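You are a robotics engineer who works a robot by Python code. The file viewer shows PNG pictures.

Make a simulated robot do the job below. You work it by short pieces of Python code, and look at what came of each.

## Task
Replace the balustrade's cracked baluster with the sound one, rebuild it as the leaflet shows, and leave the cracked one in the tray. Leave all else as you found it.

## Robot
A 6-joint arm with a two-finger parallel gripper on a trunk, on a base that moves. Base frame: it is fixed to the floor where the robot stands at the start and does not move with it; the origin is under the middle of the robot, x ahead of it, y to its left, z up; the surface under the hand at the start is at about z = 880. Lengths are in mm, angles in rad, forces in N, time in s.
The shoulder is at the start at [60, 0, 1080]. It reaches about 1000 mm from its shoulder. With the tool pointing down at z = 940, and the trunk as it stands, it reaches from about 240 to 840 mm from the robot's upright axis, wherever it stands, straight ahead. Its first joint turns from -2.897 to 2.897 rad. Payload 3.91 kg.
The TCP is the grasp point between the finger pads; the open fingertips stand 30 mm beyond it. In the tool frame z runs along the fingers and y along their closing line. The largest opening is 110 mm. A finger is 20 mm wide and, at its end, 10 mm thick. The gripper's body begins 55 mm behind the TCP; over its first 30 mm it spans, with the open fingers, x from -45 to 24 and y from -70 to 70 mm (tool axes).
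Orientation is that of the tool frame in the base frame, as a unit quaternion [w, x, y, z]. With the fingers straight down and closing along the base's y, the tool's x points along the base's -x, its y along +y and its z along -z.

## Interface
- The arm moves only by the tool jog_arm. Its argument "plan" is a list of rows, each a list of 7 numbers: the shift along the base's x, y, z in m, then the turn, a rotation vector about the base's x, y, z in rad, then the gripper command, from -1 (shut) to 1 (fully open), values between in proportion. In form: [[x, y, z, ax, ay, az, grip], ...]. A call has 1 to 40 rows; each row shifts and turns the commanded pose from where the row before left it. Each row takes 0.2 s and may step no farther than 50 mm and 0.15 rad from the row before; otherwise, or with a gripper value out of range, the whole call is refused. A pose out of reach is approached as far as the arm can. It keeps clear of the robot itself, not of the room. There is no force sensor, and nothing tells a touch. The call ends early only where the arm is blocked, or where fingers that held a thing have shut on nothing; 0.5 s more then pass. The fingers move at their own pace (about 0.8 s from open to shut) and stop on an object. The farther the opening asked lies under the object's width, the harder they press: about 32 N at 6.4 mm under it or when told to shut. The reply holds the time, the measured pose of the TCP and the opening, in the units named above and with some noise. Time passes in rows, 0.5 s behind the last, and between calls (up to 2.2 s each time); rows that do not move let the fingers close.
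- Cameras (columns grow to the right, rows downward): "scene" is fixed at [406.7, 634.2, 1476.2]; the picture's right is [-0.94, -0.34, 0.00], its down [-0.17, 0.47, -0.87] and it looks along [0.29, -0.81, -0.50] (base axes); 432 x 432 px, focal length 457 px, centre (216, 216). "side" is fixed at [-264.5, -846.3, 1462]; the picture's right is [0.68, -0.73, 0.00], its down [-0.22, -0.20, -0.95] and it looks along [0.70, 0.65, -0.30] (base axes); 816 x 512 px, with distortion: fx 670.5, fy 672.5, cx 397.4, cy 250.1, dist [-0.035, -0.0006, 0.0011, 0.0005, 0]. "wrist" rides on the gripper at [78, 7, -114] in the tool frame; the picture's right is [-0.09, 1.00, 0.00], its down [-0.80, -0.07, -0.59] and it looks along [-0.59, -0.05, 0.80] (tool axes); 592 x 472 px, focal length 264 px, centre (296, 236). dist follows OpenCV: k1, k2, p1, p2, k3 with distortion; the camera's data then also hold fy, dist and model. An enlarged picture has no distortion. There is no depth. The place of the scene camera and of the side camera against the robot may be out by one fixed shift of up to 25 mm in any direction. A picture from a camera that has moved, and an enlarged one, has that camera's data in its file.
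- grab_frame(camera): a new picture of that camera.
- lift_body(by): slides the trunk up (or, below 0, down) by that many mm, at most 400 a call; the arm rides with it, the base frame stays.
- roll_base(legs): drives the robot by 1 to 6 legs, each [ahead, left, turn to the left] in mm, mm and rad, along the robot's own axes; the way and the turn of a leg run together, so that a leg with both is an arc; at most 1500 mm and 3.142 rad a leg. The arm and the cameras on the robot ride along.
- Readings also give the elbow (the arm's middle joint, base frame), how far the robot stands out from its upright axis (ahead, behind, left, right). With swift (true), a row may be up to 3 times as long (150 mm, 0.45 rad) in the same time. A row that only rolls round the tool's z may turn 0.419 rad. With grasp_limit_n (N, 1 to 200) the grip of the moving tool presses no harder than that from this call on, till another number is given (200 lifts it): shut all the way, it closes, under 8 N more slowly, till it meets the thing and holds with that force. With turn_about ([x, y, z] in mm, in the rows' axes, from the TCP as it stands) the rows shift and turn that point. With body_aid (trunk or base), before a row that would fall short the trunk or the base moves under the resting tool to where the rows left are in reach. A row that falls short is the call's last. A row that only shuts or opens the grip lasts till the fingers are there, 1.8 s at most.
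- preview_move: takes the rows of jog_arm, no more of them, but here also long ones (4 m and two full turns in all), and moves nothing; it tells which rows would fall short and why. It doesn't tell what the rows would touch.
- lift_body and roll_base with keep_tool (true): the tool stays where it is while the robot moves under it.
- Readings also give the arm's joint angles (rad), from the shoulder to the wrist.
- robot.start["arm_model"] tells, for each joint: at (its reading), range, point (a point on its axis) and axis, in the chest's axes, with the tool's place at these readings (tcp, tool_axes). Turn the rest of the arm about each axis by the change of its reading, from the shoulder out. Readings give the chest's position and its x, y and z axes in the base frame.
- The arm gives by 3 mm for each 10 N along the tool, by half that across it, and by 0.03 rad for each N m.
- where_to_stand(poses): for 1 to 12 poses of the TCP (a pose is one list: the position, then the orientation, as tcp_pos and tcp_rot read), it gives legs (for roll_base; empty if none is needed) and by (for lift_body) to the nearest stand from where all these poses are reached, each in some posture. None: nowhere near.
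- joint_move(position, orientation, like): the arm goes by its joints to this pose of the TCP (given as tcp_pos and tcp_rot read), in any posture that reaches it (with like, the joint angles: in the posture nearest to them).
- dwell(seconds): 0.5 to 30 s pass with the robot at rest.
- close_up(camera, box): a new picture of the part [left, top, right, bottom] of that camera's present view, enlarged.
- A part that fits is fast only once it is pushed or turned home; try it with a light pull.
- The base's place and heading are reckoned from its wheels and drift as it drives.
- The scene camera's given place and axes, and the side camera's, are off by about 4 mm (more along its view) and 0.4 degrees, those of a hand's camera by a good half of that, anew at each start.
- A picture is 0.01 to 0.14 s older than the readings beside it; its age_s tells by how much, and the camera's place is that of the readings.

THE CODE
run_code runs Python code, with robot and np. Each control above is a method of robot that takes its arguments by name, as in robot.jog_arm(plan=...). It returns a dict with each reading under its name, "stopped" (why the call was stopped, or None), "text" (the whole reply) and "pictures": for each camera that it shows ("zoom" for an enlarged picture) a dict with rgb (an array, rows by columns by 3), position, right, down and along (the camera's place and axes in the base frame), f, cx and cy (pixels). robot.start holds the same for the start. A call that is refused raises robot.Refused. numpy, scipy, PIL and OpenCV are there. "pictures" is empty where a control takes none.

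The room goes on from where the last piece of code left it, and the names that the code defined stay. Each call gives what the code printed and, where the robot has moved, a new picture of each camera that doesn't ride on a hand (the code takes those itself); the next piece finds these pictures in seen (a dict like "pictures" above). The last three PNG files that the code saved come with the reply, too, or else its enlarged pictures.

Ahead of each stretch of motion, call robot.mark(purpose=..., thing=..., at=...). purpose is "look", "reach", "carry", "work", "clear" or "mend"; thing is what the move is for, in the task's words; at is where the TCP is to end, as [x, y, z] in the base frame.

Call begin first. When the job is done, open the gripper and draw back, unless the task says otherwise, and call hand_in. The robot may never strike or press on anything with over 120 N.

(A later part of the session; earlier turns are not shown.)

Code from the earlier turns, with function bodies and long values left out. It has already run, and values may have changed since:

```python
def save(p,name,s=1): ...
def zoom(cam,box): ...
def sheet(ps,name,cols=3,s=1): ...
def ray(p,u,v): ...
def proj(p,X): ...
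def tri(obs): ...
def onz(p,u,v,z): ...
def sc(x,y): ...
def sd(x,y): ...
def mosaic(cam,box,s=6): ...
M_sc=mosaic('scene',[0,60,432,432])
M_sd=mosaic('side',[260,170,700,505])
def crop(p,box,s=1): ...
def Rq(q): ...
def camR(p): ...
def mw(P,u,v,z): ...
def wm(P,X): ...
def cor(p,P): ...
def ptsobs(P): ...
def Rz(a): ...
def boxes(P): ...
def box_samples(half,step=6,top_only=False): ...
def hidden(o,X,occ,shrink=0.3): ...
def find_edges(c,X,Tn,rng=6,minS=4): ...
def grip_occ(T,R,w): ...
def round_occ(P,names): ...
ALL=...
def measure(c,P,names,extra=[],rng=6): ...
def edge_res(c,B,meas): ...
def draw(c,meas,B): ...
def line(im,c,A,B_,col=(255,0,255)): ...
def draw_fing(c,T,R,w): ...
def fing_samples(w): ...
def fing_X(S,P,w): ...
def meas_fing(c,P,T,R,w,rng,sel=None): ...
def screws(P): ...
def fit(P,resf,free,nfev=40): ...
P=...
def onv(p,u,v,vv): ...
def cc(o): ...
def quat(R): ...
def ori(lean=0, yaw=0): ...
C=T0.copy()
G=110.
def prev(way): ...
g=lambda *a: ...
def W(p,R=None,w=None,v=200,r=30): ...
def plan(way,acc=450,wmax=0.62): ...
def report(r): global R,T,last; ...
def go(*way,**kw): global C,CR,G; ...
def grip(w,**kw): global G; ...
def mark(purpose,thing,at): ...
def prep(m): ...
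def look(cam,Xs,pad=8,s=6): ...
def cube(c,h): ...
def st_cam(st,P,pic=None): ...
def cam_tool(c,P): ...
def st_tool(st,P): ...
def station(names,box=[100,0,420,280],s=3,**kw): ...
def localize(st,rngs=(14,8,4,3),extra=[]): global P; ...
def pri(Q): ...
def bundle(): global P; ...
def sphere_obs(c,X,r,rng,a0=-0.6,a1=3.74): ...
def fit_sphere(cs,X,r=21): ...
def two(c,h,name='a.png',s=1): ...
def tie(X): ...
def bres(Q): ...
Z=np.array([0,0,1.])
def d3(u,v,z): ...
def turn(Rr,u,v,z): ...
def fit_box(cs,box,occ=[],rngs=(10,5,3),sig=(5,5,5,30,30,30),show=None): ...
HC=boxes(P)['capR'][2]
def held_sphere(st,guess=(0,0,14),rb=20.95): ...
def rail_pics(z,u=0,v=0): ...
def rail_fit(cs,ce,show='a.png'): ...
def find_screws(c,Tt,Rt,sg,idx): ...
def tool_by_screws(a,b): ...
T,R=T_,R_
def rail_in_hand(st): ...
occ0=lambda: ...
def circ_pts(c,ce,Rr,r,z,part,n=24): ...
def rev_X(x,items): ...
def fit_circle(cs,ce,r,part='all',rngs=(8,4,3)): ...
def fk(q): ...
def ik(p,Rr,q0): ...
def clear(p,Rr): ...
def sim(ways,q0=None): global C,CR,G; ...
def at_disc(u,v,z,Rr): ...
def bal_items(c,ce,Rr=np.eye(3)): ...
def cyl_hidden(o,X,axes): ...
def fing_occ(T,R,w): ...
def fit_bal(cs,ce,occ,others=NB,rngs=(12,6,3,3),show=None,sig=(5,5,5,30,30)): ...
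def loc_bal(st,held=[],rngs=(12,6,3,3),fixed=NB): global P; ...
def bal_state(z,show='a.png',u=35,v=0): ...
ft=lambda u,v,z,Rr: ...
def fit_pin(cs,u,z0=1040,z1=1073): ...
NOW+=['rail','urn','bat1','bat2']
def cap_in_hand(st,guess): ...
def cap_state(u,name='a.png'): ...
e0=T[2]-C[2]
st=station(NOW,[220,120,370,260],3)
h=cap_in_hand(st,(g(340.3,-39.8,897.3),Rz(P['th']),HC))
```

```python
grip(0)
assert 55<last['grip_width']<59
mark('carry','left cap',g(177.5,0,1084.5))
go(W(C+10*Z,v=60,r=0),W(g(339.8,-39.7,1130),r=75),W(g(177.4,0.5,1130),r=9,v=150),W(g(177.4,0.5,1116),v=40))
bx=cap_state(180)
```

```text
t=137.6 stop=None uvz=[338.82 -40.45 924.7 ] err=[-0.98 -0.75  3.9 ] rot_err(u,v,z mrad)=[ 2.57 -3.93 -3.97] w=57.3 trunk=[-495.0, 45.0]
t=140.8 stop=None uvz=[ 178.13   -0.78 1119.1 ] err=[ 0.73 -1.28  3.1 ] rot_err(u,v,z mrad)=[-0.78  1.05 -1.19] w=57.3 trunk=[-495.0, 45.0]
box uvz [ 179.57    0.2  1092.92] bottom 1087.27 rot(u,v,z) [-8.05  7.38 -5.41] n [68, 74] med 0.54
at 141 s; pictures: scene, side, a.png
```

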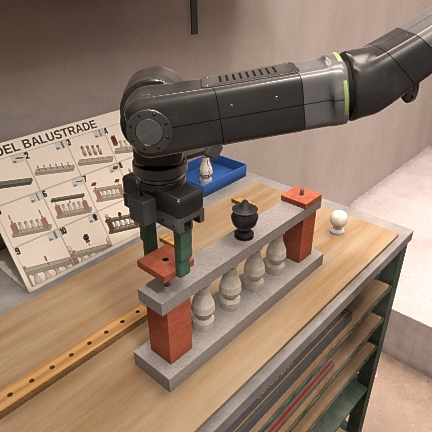

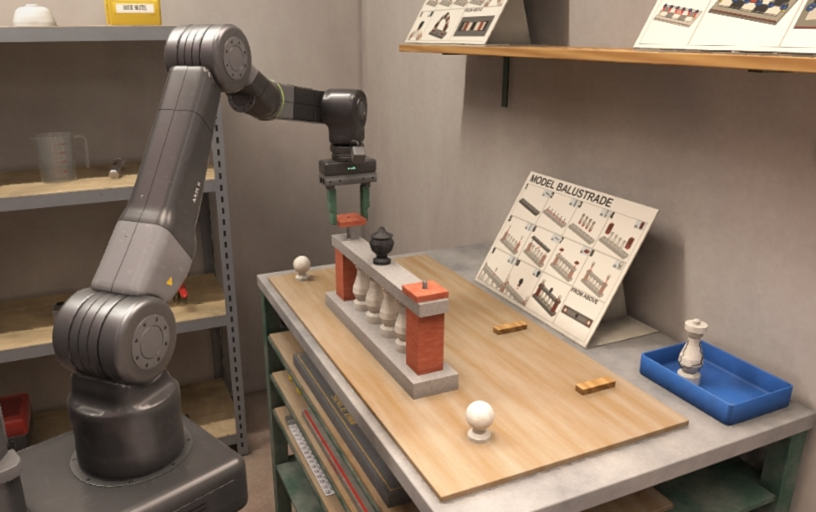

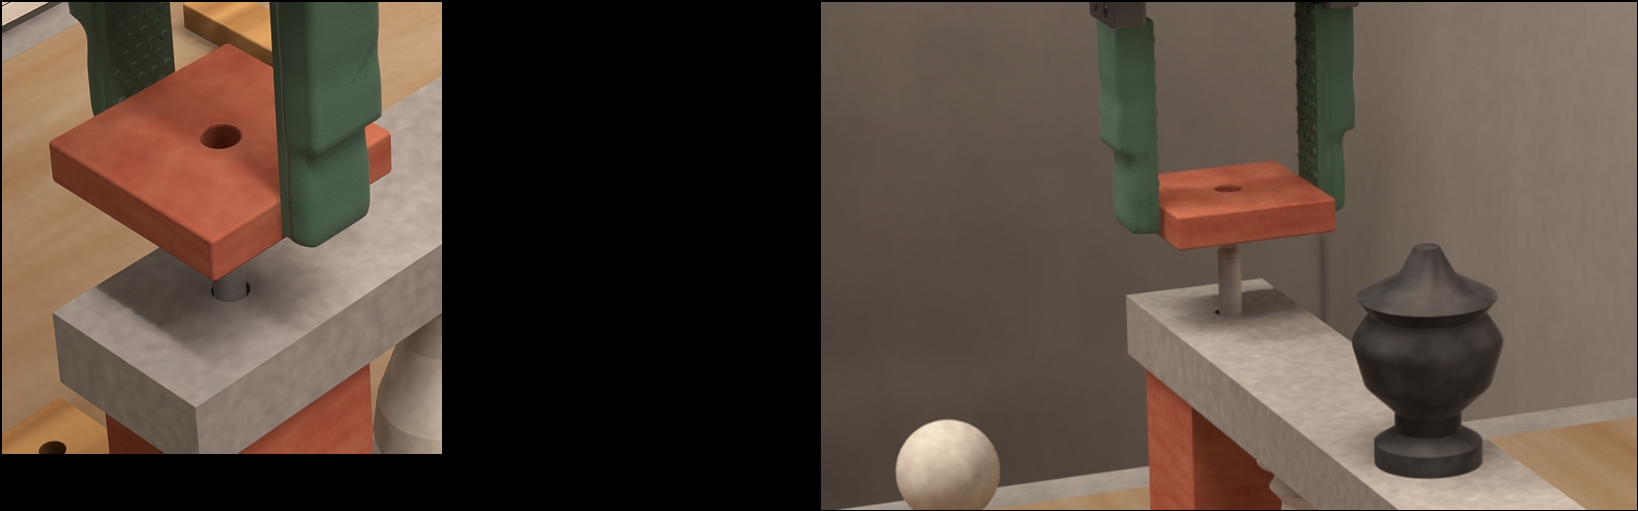

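```python
e0=T[2]-C[2]
go(W(C+d3(0.1,-0.2,-5),v=25,r=0),W(C+d3(0.1,-0.2,-16.5),v=22))
assert T[2]-C[2]<e0+2.5
go(W(C+d3(0,0,-13),v=35,r=0),W(C+d3(0,0,-18.8),v=15))
bx=cap_state(180)
```

```text
t=142.0 stop=None uvz=[ 178.11    0.21 1100.9 ] err=[ 0.61 -0.09  1.4 ] rot_err(u,v,z mrad)=[-0.78  1.05 -1.19] w=57.3 trunk=[-495.0, 45.0]
t=143.2 stop=None uvz=[ 178.15   -1.   1087.  ] err=[ 0.65 -1.3   6.3 ] rot_err(u,v,z mrad)=[ 1.46 -2.27 -1.19] w=57.3 trunk=[-495.0, 45.0]
box uvz [ 180.09    0.15 1059.55] bottom 1053.9 rot(u,v,z) [-7.03  4.26 -0.62] n [65, 73] med 0.42
at 143 s; pictures: scene, side, a.png
```

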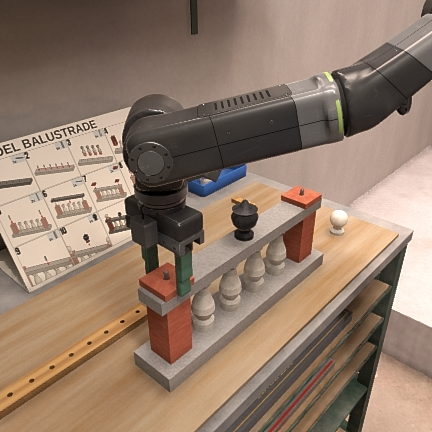

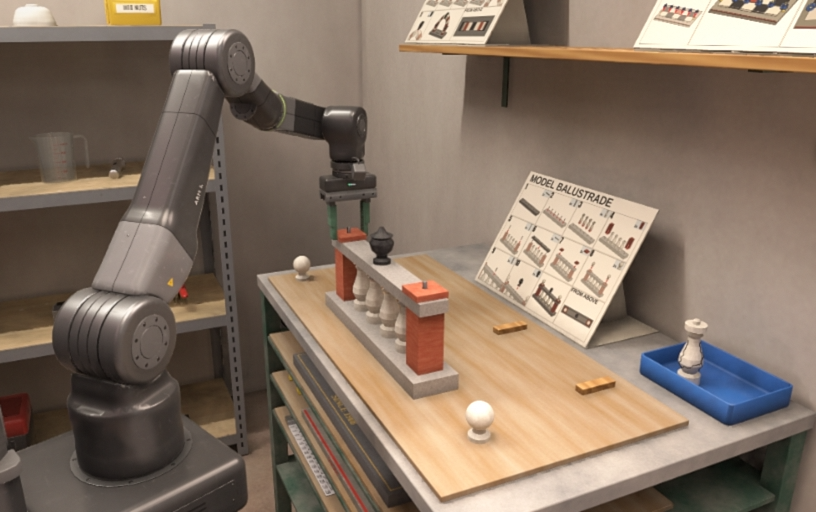

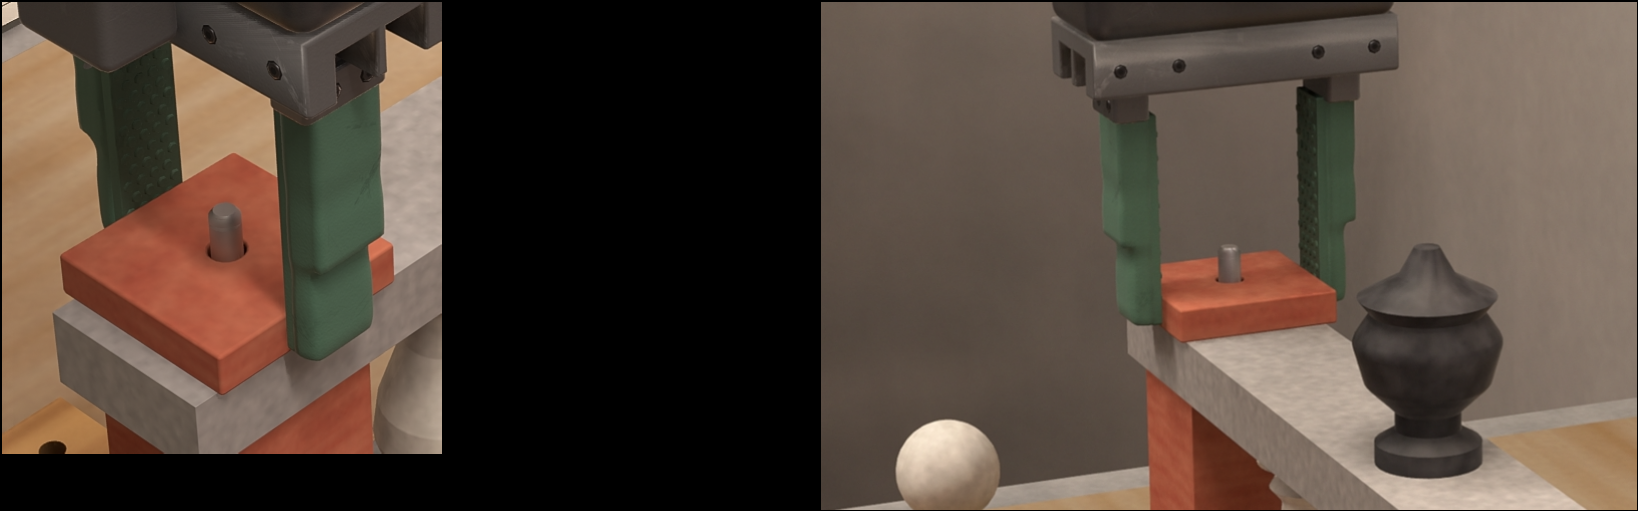

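```python
mark('clear','left cap',C+45*Z)
grip(74);NOW.append('capL')
mark('reach','left ball finial',g(405.5,-40.4,943))
go(W(C+48*Z,r=25,v=130),W(g(405.5,-40.4,1128),r=120),W(g(405.5,-40.4,975),w=62,r=0),W(g(405.5,-40.4,943),w=58,v=70))
st=station(NOW,[230,120,370,260],4);print(held_sphere(st));save(st['w'],'b.png')
```

```text
t=144.0 stop=None uvz=[ 177.74    0.9  1083.9 ] err=[0.24 0.6  3.2 ] rot_err(u,v,z mrad)=[ 2.57 -3.93 -2.86] w=74.2 trunk=[-495.0, 45.0]
t=147.3 stop=None uvz=[405.54 -40.42 944.9 ] err=[ 0.04 -0.02  1.9 ] rot_err(u,v,z mrad)=[ 5.89 -1.7  -2.86] w=57.7 trunk=[-495.0, 45.0]
(array([ 0.01,  1.36, 14.54]), array([405.04, -41.89, 930.53]))
at 147 s; pictures: scene, side, b.png
```

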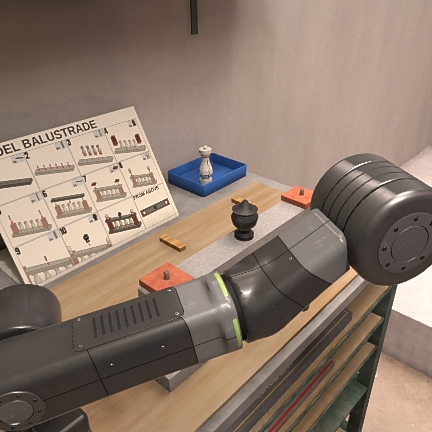

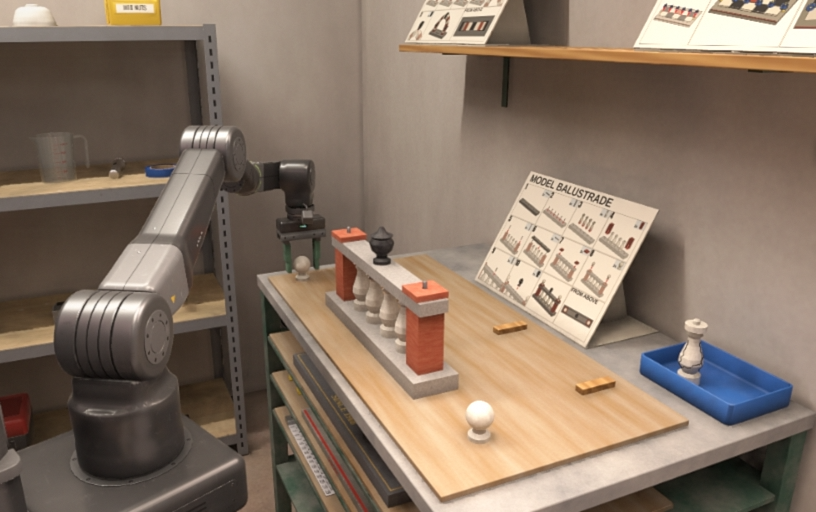

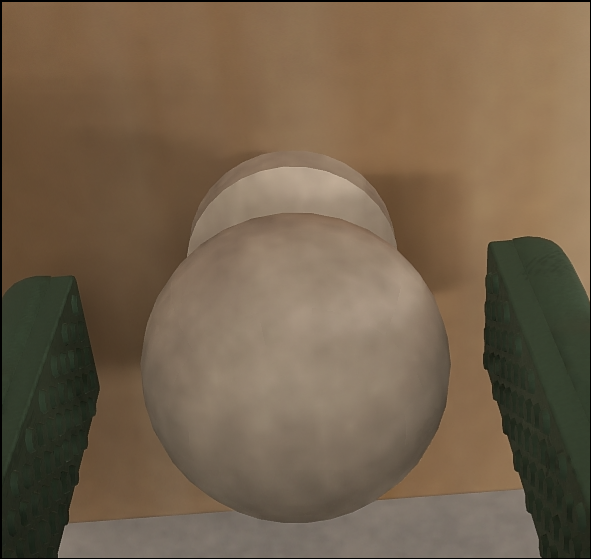

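```python
def shift_grip(d):
    global C,G
    r=robot.jog_arm(plan=[[*(d/1000).tolist(),0,0,0,G/55-1],[0,0,0,0,0,0,-1]]);C=C+d;G=0;report(r)
cs_,cd=cor(M_sc,P),cor(M_sd,P)
ref=[fit_circle([cs_,cd],g(u,0,P['zc']+z),17,'front',(6,3,3)) for u in(180,-180) for z in(0,7)];print(np.array(ref))
shift_grip(d3(0,-1.1,0))
assert 39<last['grip_width']<43
mark('carry','left ball finial',g(180,0,1118.3))
go(W(C+10*Z,v=60,r=0),W(g(405.5,-41.5,1153),r=120),W(g(179.8,0.3,1153),r=9,v=150),W(g(179.8,0.3,1138),v=40))
def ball_state(u,name='a.png',X=None):
    a,b=two(g(u,0,1095),[30,35,42],name)
    X,r_,e=fit_sphere([a,b],T-14.5*Z if X is None else X);print('ball',wm(P,X),round(r_,2),round(e,2))
    f=[fit_circle([a,b],X-(38.7-z)*Z,17,'front',(7,4,3)) for z in(0,ref[1][2]-ref[0][2])];print('foot',f[0],'foot top',f[1]);return X,f
X,f=ball_state(180)
```

```text
[[ 179.97    0.04 1065.69   16.97    0.05]
 [ 179.93    0.12 1072.63   16.98    0.09]
 [-180.13    0.01 1065.79   16.98    0.06]
 [-180.12    0.02 1072.77   17.      0.04]]
t=148.6 stop=None uvz=[406.03 -41.06 945.7 ] err=[0.53 0.44 2.7 ] rot_err(u,v,z mrad)=[ 4.78 -0.04 -2.86] w=40.5 trunk=[-495.0, 45.0]
t=152.3 stop=None uvz=[ 180.71   -1.08 1140.6 ] err=[ 0.91 -1.38  2.6 ] rot_err(u,v,z mrad)=[ 1.45 -2.27 -2.86] w=40.5 trunk=[-495.0, 45.0]
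ball [ 181.19   -0.43 1125.7 ] 20.91 0.05
foot [ 181.08   -0.57 1087.55   16.95    0.05] foot top [ 181.1    -0.52 1094.62   16.96    0.06]
at 152 s; pictures: scene, side, a.png
```

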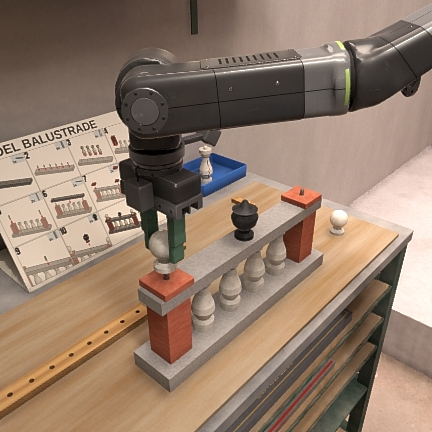

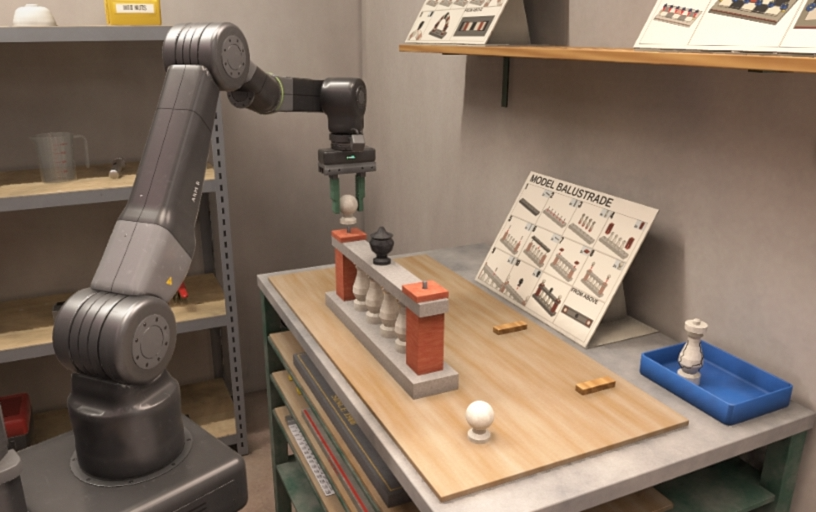

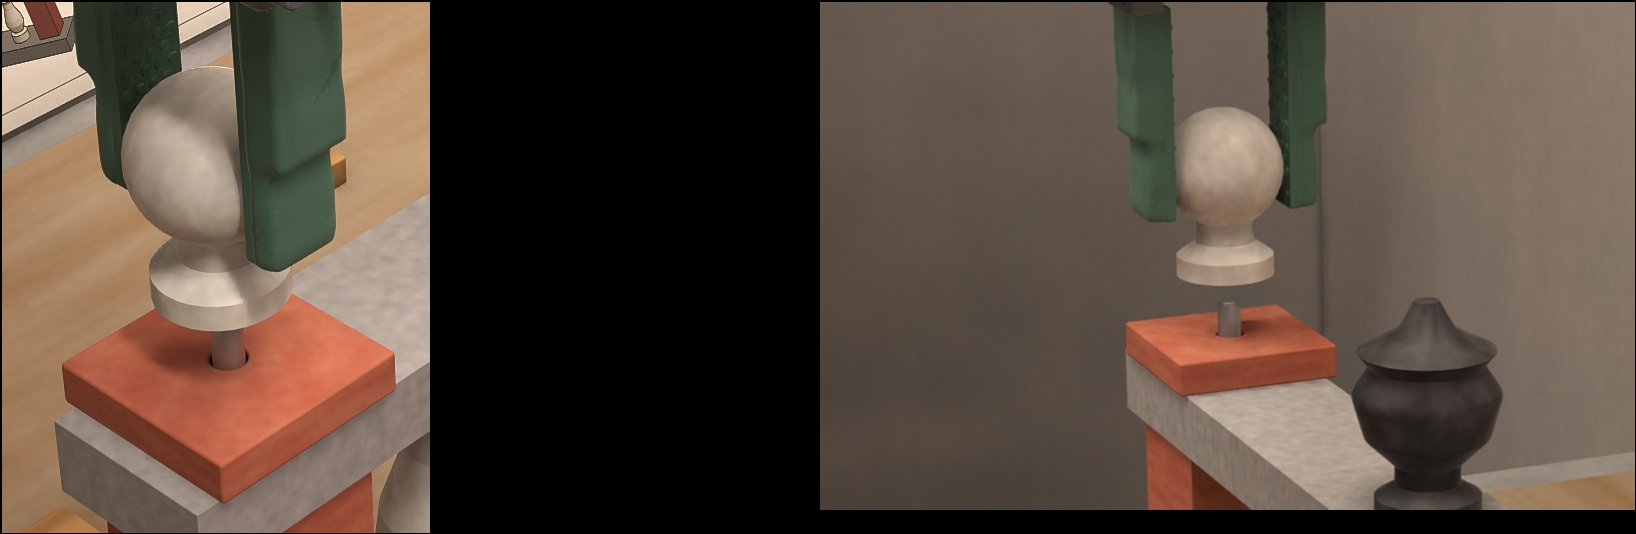

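```python
e0=T[2]-C[2]
go(W(C+d3(-1.1,0.5,-4),v=20,r=0),W(C+d3(-1.1,0.5,-15),v=20))
assert T[2]-C[2]<e0+2.2
go(W(C+d3(0,0,-8.5),v=15))
X,f=ball_state(180)
```

```text
t=153.5 stop=None uvz=[ 179.95    0.75 1125.5 ] err=[ 1.25 -0.05  2.5 ] rot_err(u,v,z mrad)=[ 2.57 -3.93 -2.86] w=40.5 trunk=[-495.0, 45.0]
t=154.6 stop=None uvz=[ 179.36   -0.42 1119.  ] err=[ 0.66 -1.22  4.5 ] rot_err(u,v,z mrad)=[-0.21 -3.39 -2.86] w=40.5 trunk=[-495.0, 45.0]
ball [ 179.75    0.83 1103.85] 20.9 0.04
foot [ 179.65    0.68 1065.75   16.97    0.06] foot top [ 179.69    0.74 1072.78   17.02    0.04]
at 155 s; pictures: scene, side, a.png
```

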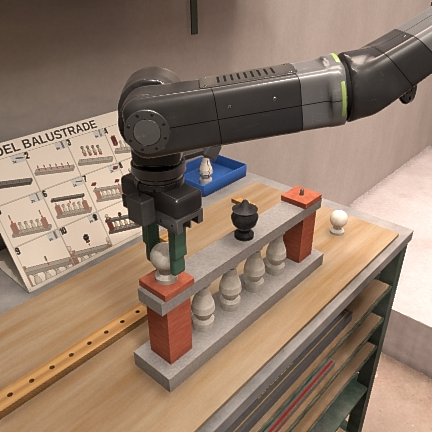

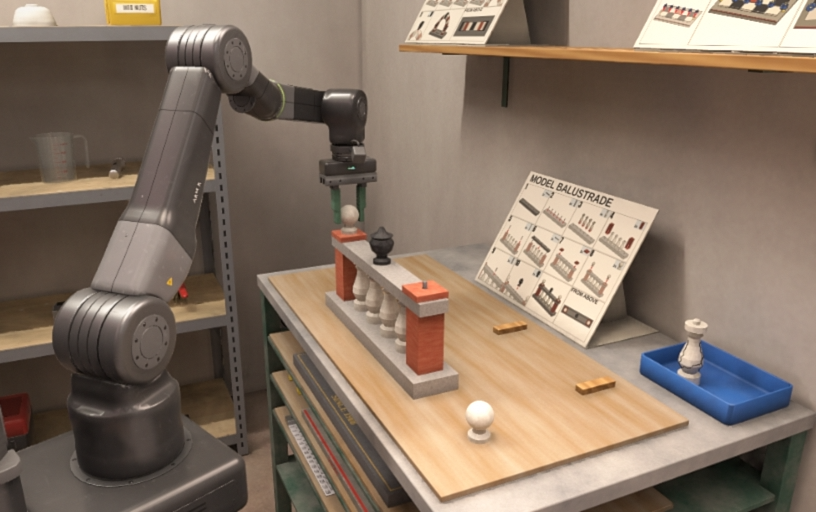

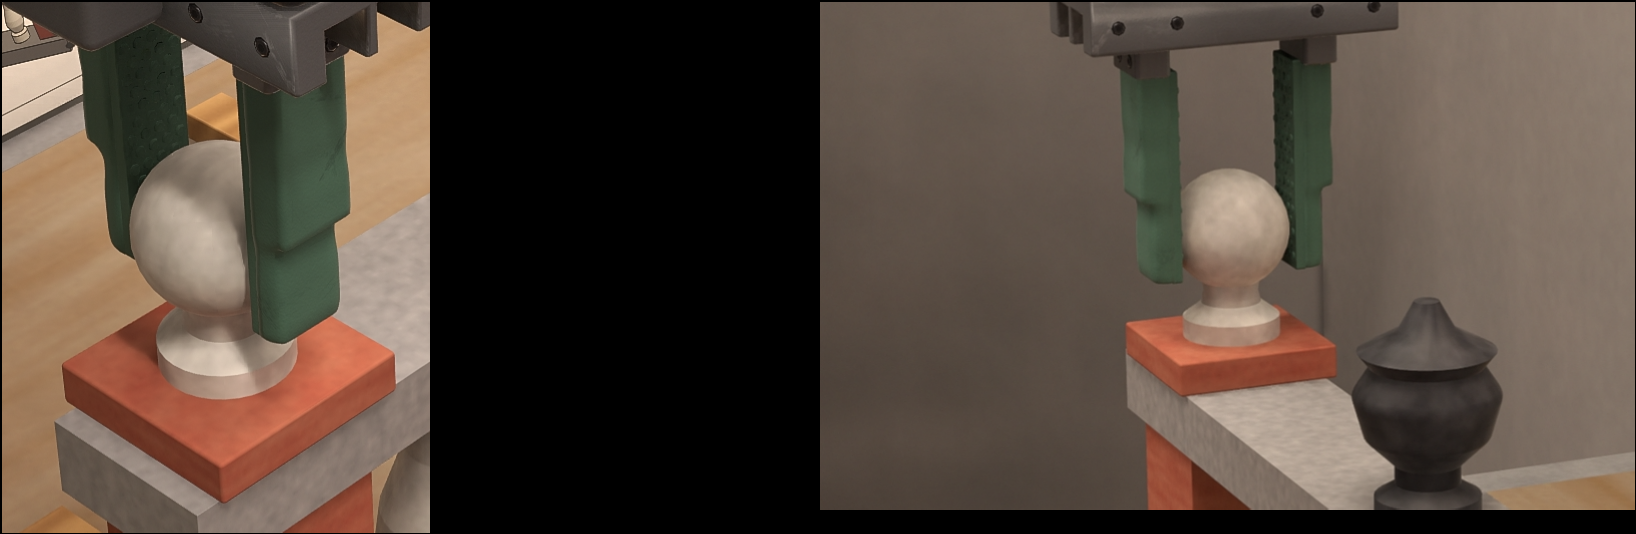

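```python
a,b=two(g(-180,0,1070),[30,30,25],'c.png');pr=fit_pin([a,b],-180,1067,1075);print('pin mid',pr[:2]+(pr[2:4]-pr[:2])*0.87)
mark('clear','left ball finial',C+55*Z)
grip(62);NOW.append('ballL')
mark('reach','right ball finial',g(-363.4,0.2,942.5))
go(W(g(179.3,0.5,1178),r=35,v=150),W(g(-60,0,1175),r=60),W(g(-363.4,0.2,1130),r=110),W(g(-363.4,0.2,975),r=0),W(g(-363.4,0.2,942.5),w=58,v=70))
st=station(NOW,[230,120,370,260],4);hs=held_sphere(st);print(hs);save(st['w'],'b.png')
```

```text
pin -180 foot du,dv [ 0.2  -0.22] top du,dv [ 0.17 -0.88] r 3.97
pin mid [ 0.17 -0.8 ]
t=155.6 stop=None uvz=[ 179.93   -0.87 1116.6 ] err=[ 1.23 -1.67  2.1 ] rot_err(u,v,z mrad)=[ 1.45 -2.27 -2.86] w=62.5 trunk=[-495.0, 45.0]
t=161.6 stop=None uvz=[-362.3    -0.36  945.7 ] err=[ 1.1  -0.56  3.2 ] rot_err(u,v,z mrad)=[-1.86 -4.5  -3.97] w=58.5 trunk=[-495.0, 45.0]
(array([-0.15,  0.37, 15.48]), array([-363.72,    0.69,  930.15]))
at 162 s; pictures: scene, side, c.png, b.png
```

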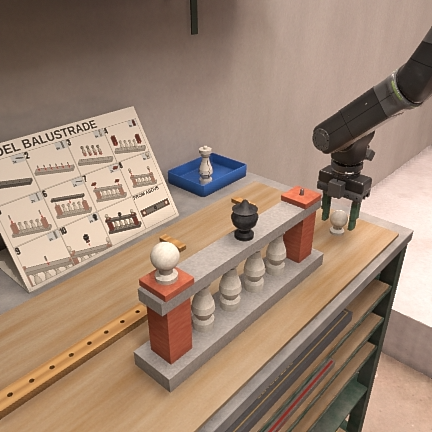

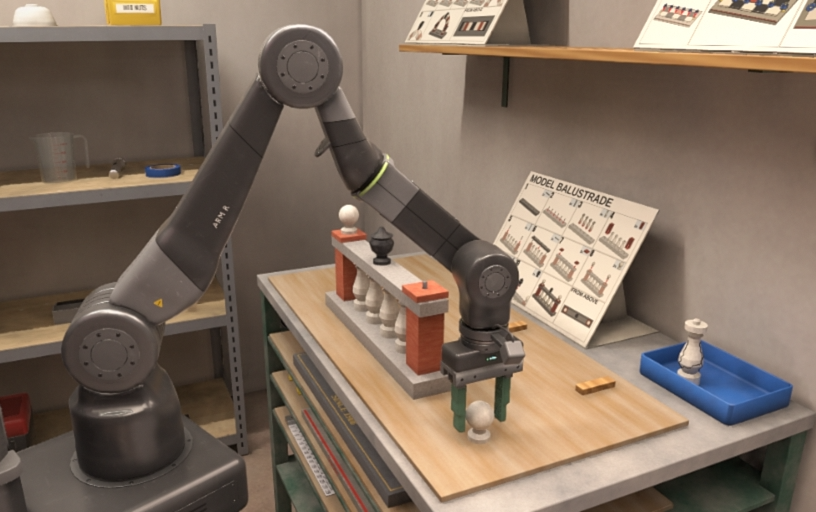

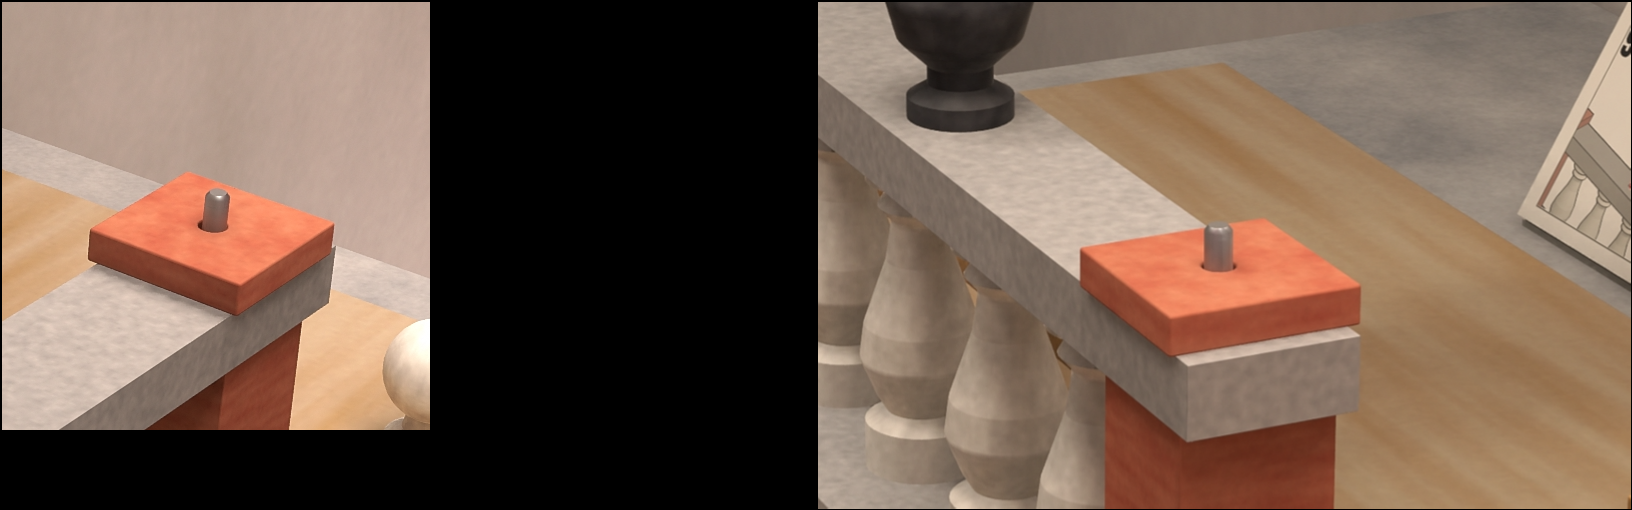

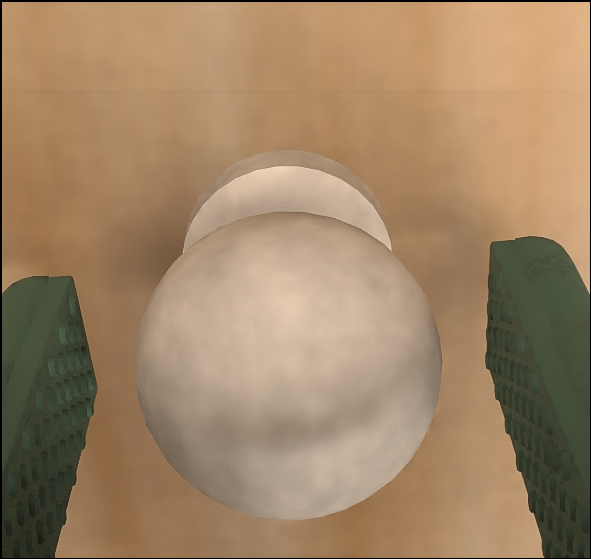

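```python
grip(0)
assert 39<last['grip_width']<43
mark('carry','right ball finial',g(-180,-0.6,1119.3))
go(W(C+10*Z,v=60,r=0),W(g(-363.4,0.2,1154),r=100),W(g(-180.5,-0.4,1154),r=9,v=150),W(g(-180.5,-0.4,1138.5),v=40))
X,f=ball_state(-180,X=T-15.5*Z)
```

```text
t=162.9 stop=None uvz=[-362.37   -0.54  945.9 ] err=[ 1.03 -0.74  3.4 ] rot_err(u,v,z mrad)=[-1.89  2.71 -1.19] w=40.4 trunk=[-495.0, 45.0]
t=166.2 stop=None uvz=[-178.65   -1.79 1142.7 ] err=[ 1.85 -1.39  4.2 ] rot_err(u,v,z mrad)=[-0.78  1.05 -1.19] w=40.4 trunk=[-495.0, 45.0]
ball [-179.51   -1.43 1126.86] 21.01 0.08
foot [-179.42   -1.77 1088.83   17.02    0.19] foot top [-179.39   -1.61 1095.94   17.12    0.19]
at 166 s; pictures: scene, side, a.png
```

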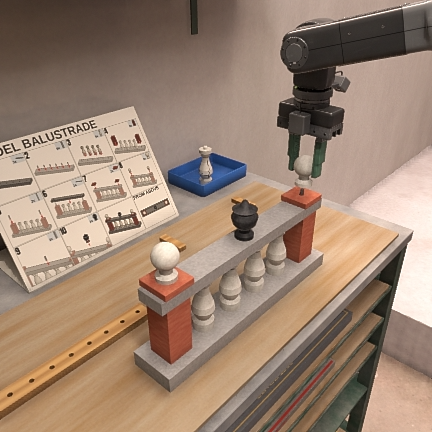

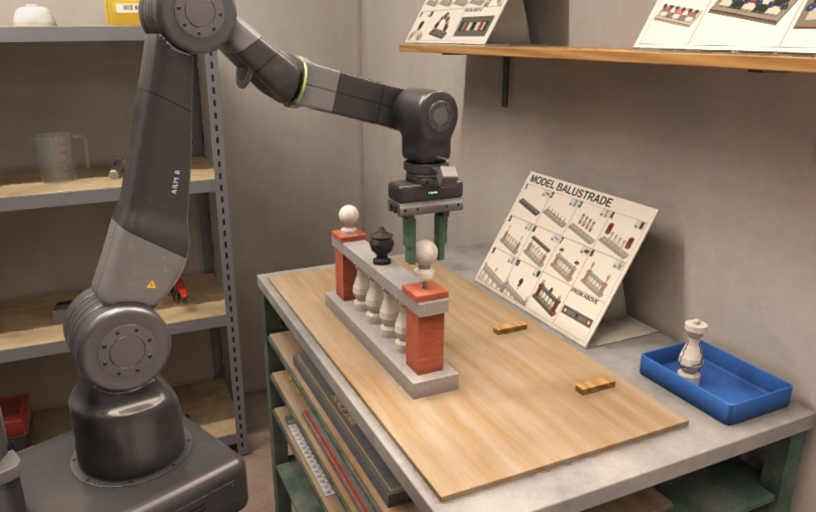

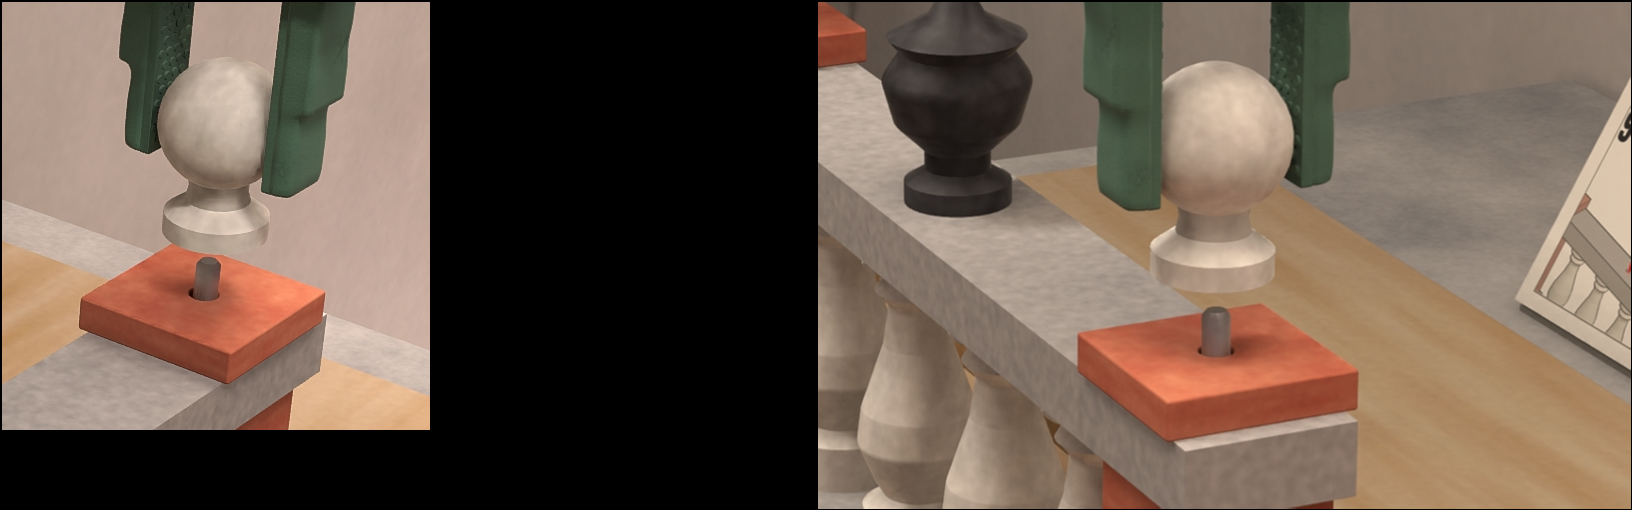

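```python
e0=T[2]-C[2]
go(W(C+d3(-0.5,0.9,-4),v=20,r=0),W(C+d3(-0.5,0.9,-16),v=20))
assert T[2]-C[2]<e0+2.0
go(W(C+d3(0,0,-8.6),v=15))
X,f=ball_state(-180,X=T-15.5*Z)
```

```text
t=167.5 stop=None uvz=[-180.05   -0.46 1125.7 ] err=[ 0.95 -0.96  3.2 ] rot_err(u,v,z mrad)=[-0.78  1.05 -1.19] w=40.4 trunk=[-495.0, 45.0]
t=168.5 stop=None uvz=[-180.68    0.12 1119.6 ] err=[ 0.32 -0.38  5.7 ] rot_err(u,v,z mrad)=[-6.33  2.14 -1.19] w=40.4 trunk=[-495.0, 45.0]
ball [-180.04    0.28 1103.92] 21.0 0.04
foot [-180.07    0.03 1065.82   16.98    0.12] foot top [-180.08    0.17 1072.91   17.05    0.11]
at 169 s; pictures: scene, side, a.png
```

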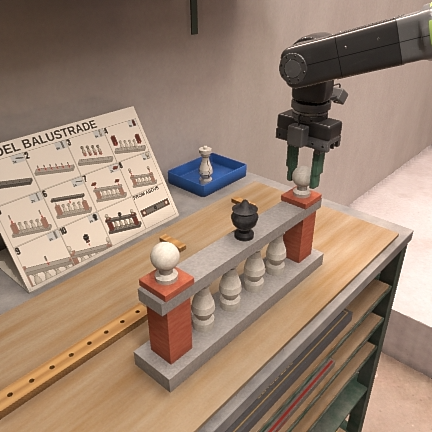

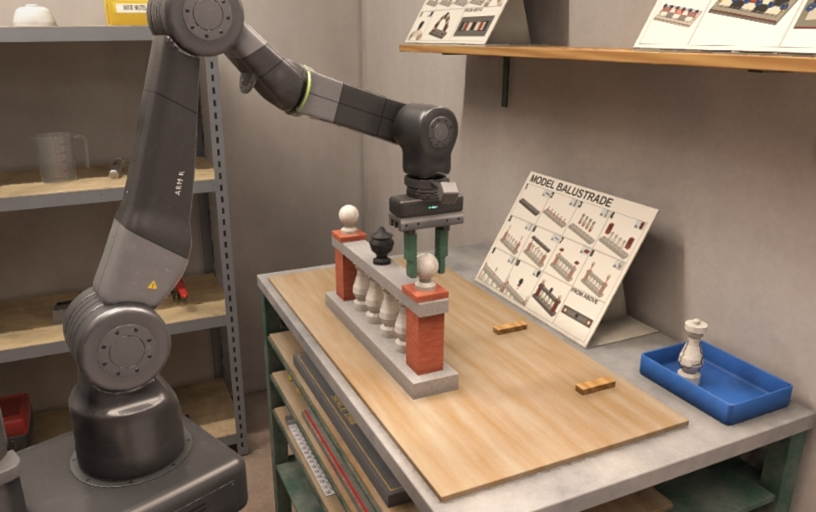

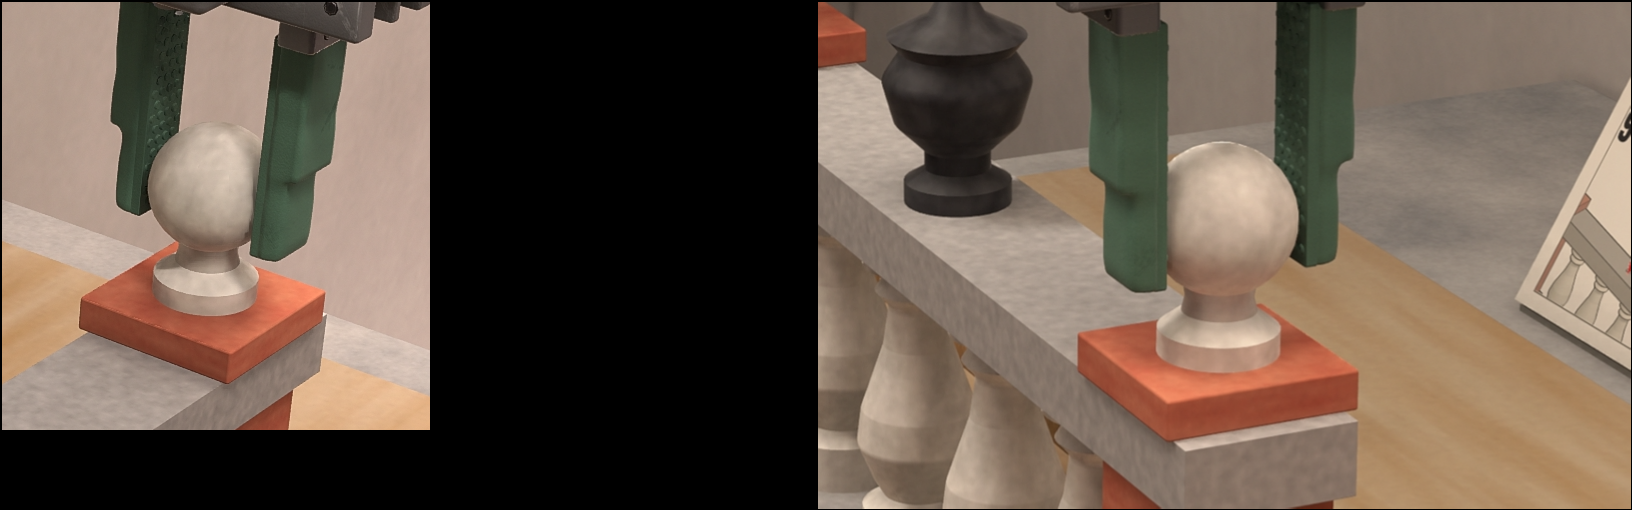

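```python
END=g(-290,-70,1215)
mark('clear','right ball finial',END)
grip(70);NOW.append('ballR')
go(W(C+75*Z,w=95,r=30,v=150),W(END,w=110))
cb=cube(g(0,0,1010),[228,45,120])
A4=cor(look('scene',cb,2),P);B4=cor(look('side',cb,2),P)
B=boxes(P)
for nm,cs in(('start',[cor(M_sc,P),cor(M_sd,P)]),('end',[A4,B4])):
    print(nm)
    for k in['plinth','postL','postR','rail','capL','capR']:
        print(k,end=' ');fit_box(cs,B[k],[B[j] for j in B if j!=k]+round_occ(P,ALL),rngs=(7,4,3))
    for u in(180,-180):print('ball',wm(P,fit_sphere(cs,g(u,0,1103.8))[0]))
    print('urn foot',fit_circle(cs,g(0,-0.4,1053.8),17,'front',(7,4,3)))
    for u in(105,35,-35,-105):print('baluster foot top',fit_circle(cs,g(u,0,937.57),19,'front',(5,3,3)))
sheet([A4,B4],'a.png',2,0.75)
a,b=two(g(-390,450,935),[100,75,65],'b.png',0.8)
```

```text
t=169.3 stop=None uvz=[-180.51   -0.27 1117.6 ] err=[ 0.49 -0.77  3.7 ] rot_err(u,v,z mrad)=[-0.2  -3.39 -1.19] w=69.2 trunk=[-495.0, 45.0]
t=171.3 stop=None uvz=[-290.65  -71.98 1218.4 ] err=[-0.65 -1.98  3.4 ] rot_err(u,v,z mrad)=[ 0.34 -0.61 -1.19] w=109.1 trunk=[-495.0, 45.0]
start
plinth box uvz [ -0.03  -0.03 906.39] bottom 891.56 rot(u,v,z) [-0.48 -0.29 -0.27] n [174, 174] med 0.24
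postL box uvz [180.04   0.03 976.89] bottom 921.6 rot(u,v,z) [ 0.27  0.05 -2.84] n [134, 92] med 0.19
postR box uvz [-180.06    0.04  976.97] bottom 921.69 rot(u,v,z) [ 0.86 -0.63 -4.13] n [95, 138] med 0.16
rail box uvz [  -0.05    0.04 1042.67] bottom 1031.66 rot(u,v,z) [-0.2  -0.15 -0.08] n [142, 132] med 0.21
capL box uvz [ 179.87    0.2  1059.4 ] bottom 1053.75 rot(u,v,z) [-3.24 -2.75 -1.74] n [96, 99] med 0.47
capR box uvz [-180.17    0.05 1059.59] bottom 1053.94 rot(u,v,z) [-0.92 -2.08 -4.6 ] n [97, 98] med 0.39
ball [ 179.98    0.04 1103.78]
ball [-180.15    0.02 1103.84]
urn foot [  -0.03    0.01 1053.78   16.92    0.03]
baluster foot top [104.96  -0.02 937.55  19.02   0.05]
baluster foot top [ 34.92  -0.03 937.59  19.02   0.05]
baluster foot top [-35.24   0.11 937.65  19.2    0.07]
baluster foot top [-105.13   -0.04  937.6    19.01    0.03]
end
plinth box uvz [  0.    -0.05 906.41] bottom 891.58 rot(u,v,z) [-0.45 -0.1  -0.04] n [174, 170] med 0.25
postL box uvz [180.07  -0.04 976.94] bottom 921.65 rot(u,v,z) [ 0.16  0.32 -2.9 ] n [134, 92] med 0.21
postR box uvz [-180.05    0.02  976.99] bottom 921.71 rot(u,v,z) [ 0.41 -0.45 -4.9 ] n [95, 133] med 0.14
rail box uvz [   0.32   -0.89 1042.66] bottom 1031.65 rot(u,v,z) [ 0.06  0.03 -1.06] n [141, 132] med 0.21
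capL box uvz [ 179.85    0.34 1059.39] bottom 1053.74 rot(u,v,z) [-3.51 -2.05 -2.38] n [96, 98] med 0.36
capR box uvz [-179.34   -0.36 1059.56] bottom 1053.9 rot(u,v,z) [-1.78 -1.44 -6.76] n [96, 96] med 0.28
ball [ 179.64    0.72 1103.8 ]
ball [-180.04   -0.26 1103.84]
urn foot [   0.3    -0.81 1053.77   16.91    0.02]
baluster foot top [105.    -0.05 937.58  19.03   0.05]
baluster foot top [ 35.07  -0.47 937.58  19.06   0.08]
baluster foot top [-35.06  -0.08 937.59  18.99   0.06]
baluster foot top [-105.06   -0.1   937.59   18.95    0.05]
at 171 s; pictures: scene, side, b.png
```

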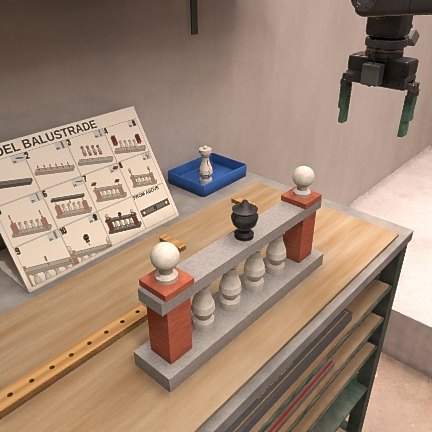

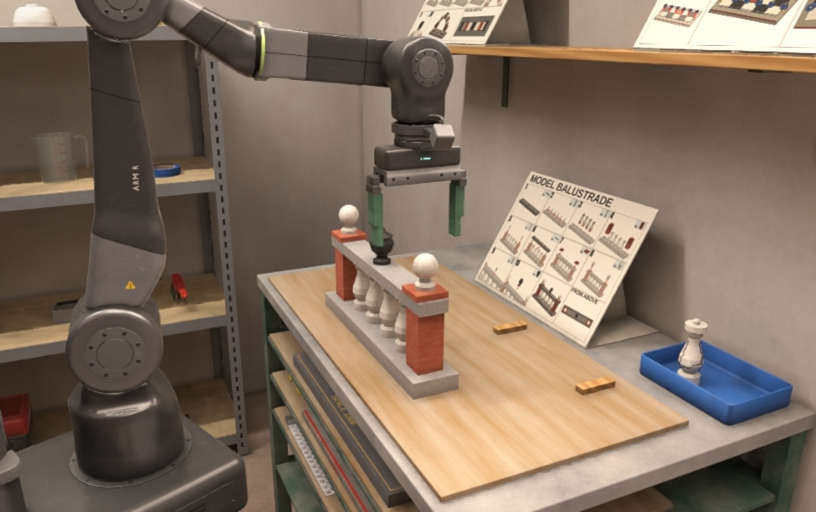

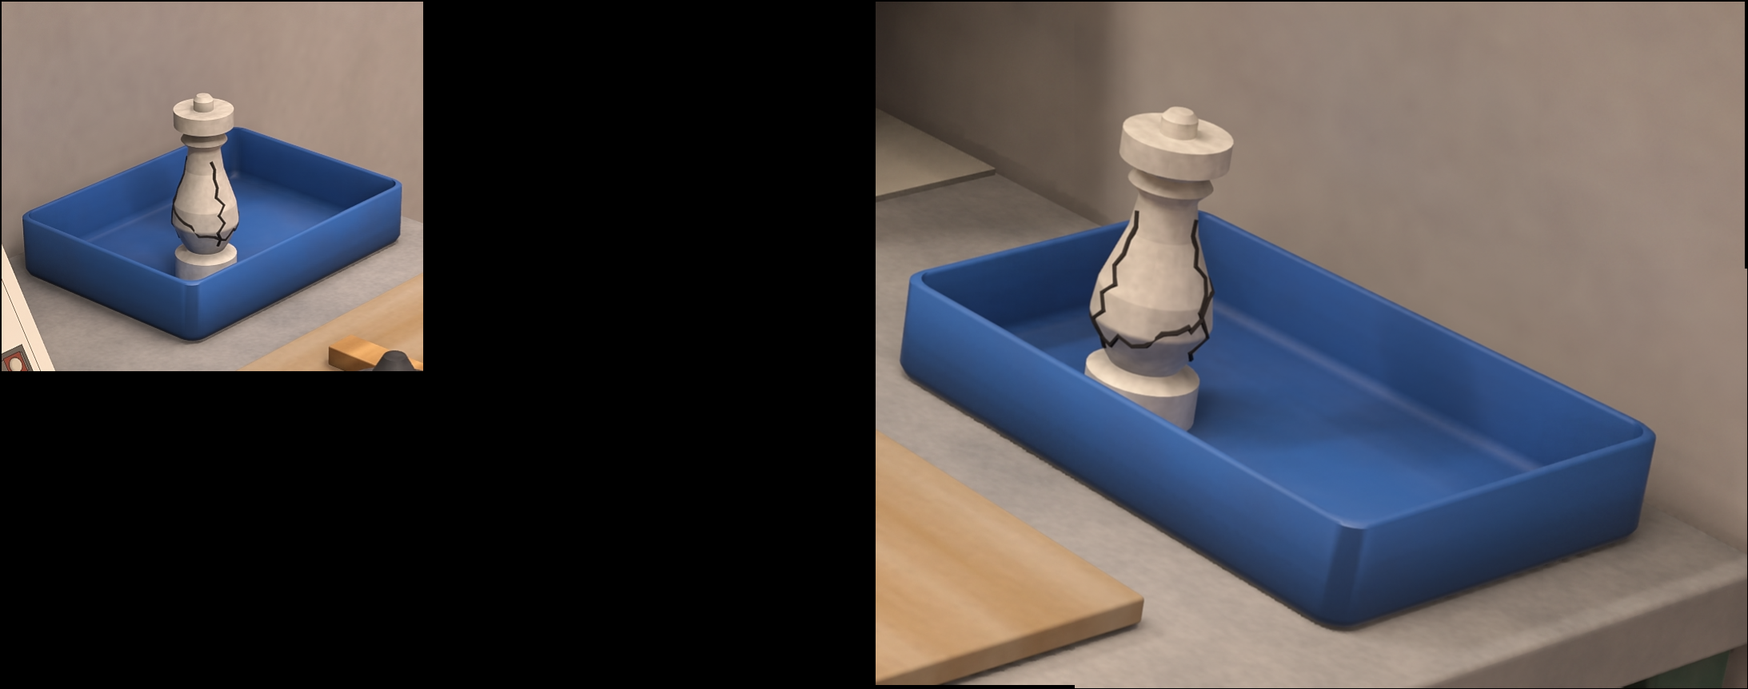

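```python
save(A4,'a.png',0.8)
```

```text
at 171 s; pictures: a.png
```

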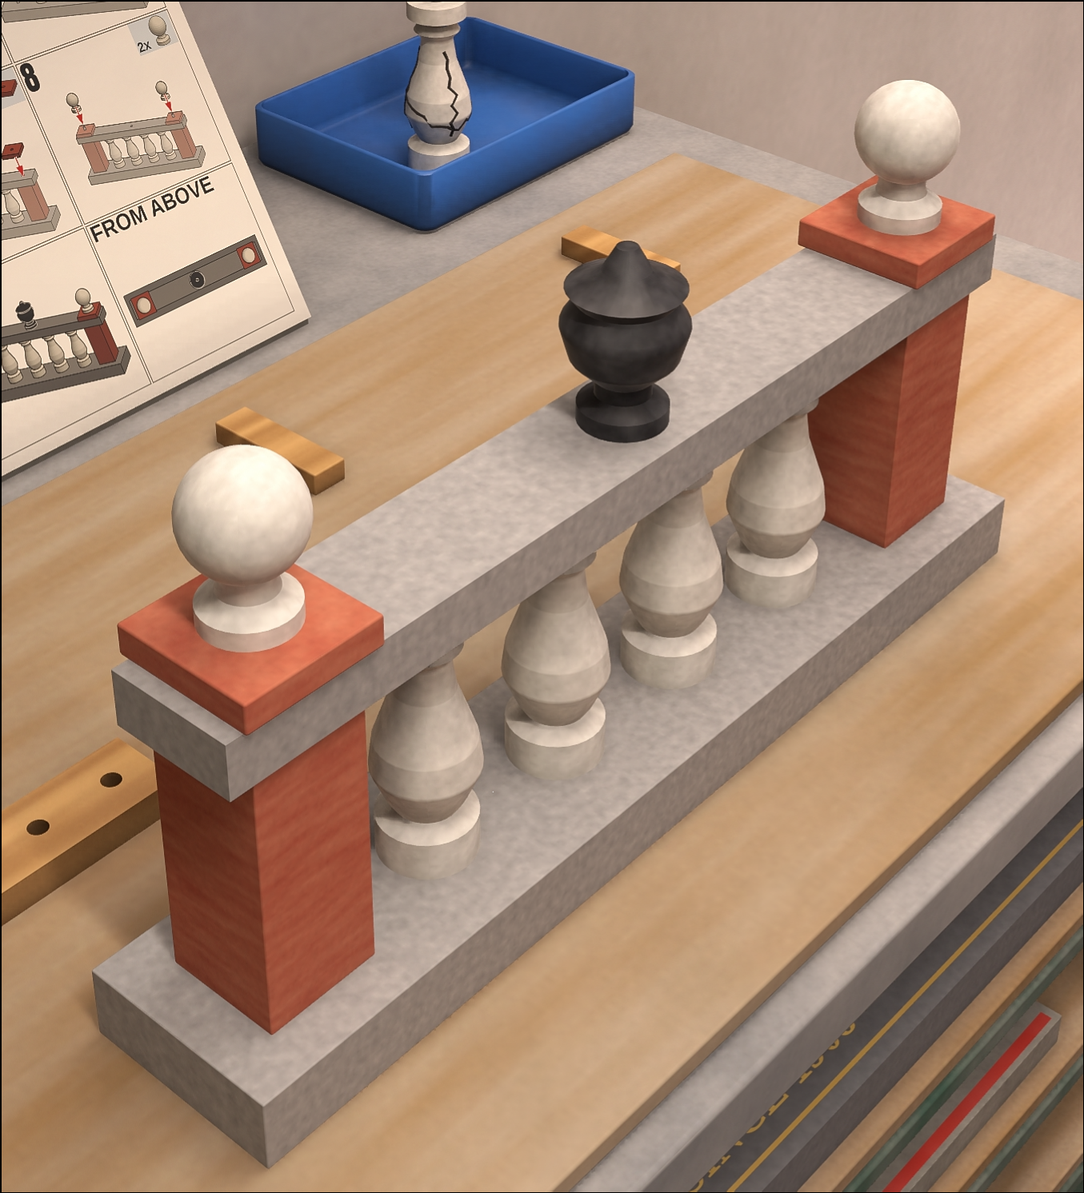

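Request:
hand_in()

```text
Handed in.
```

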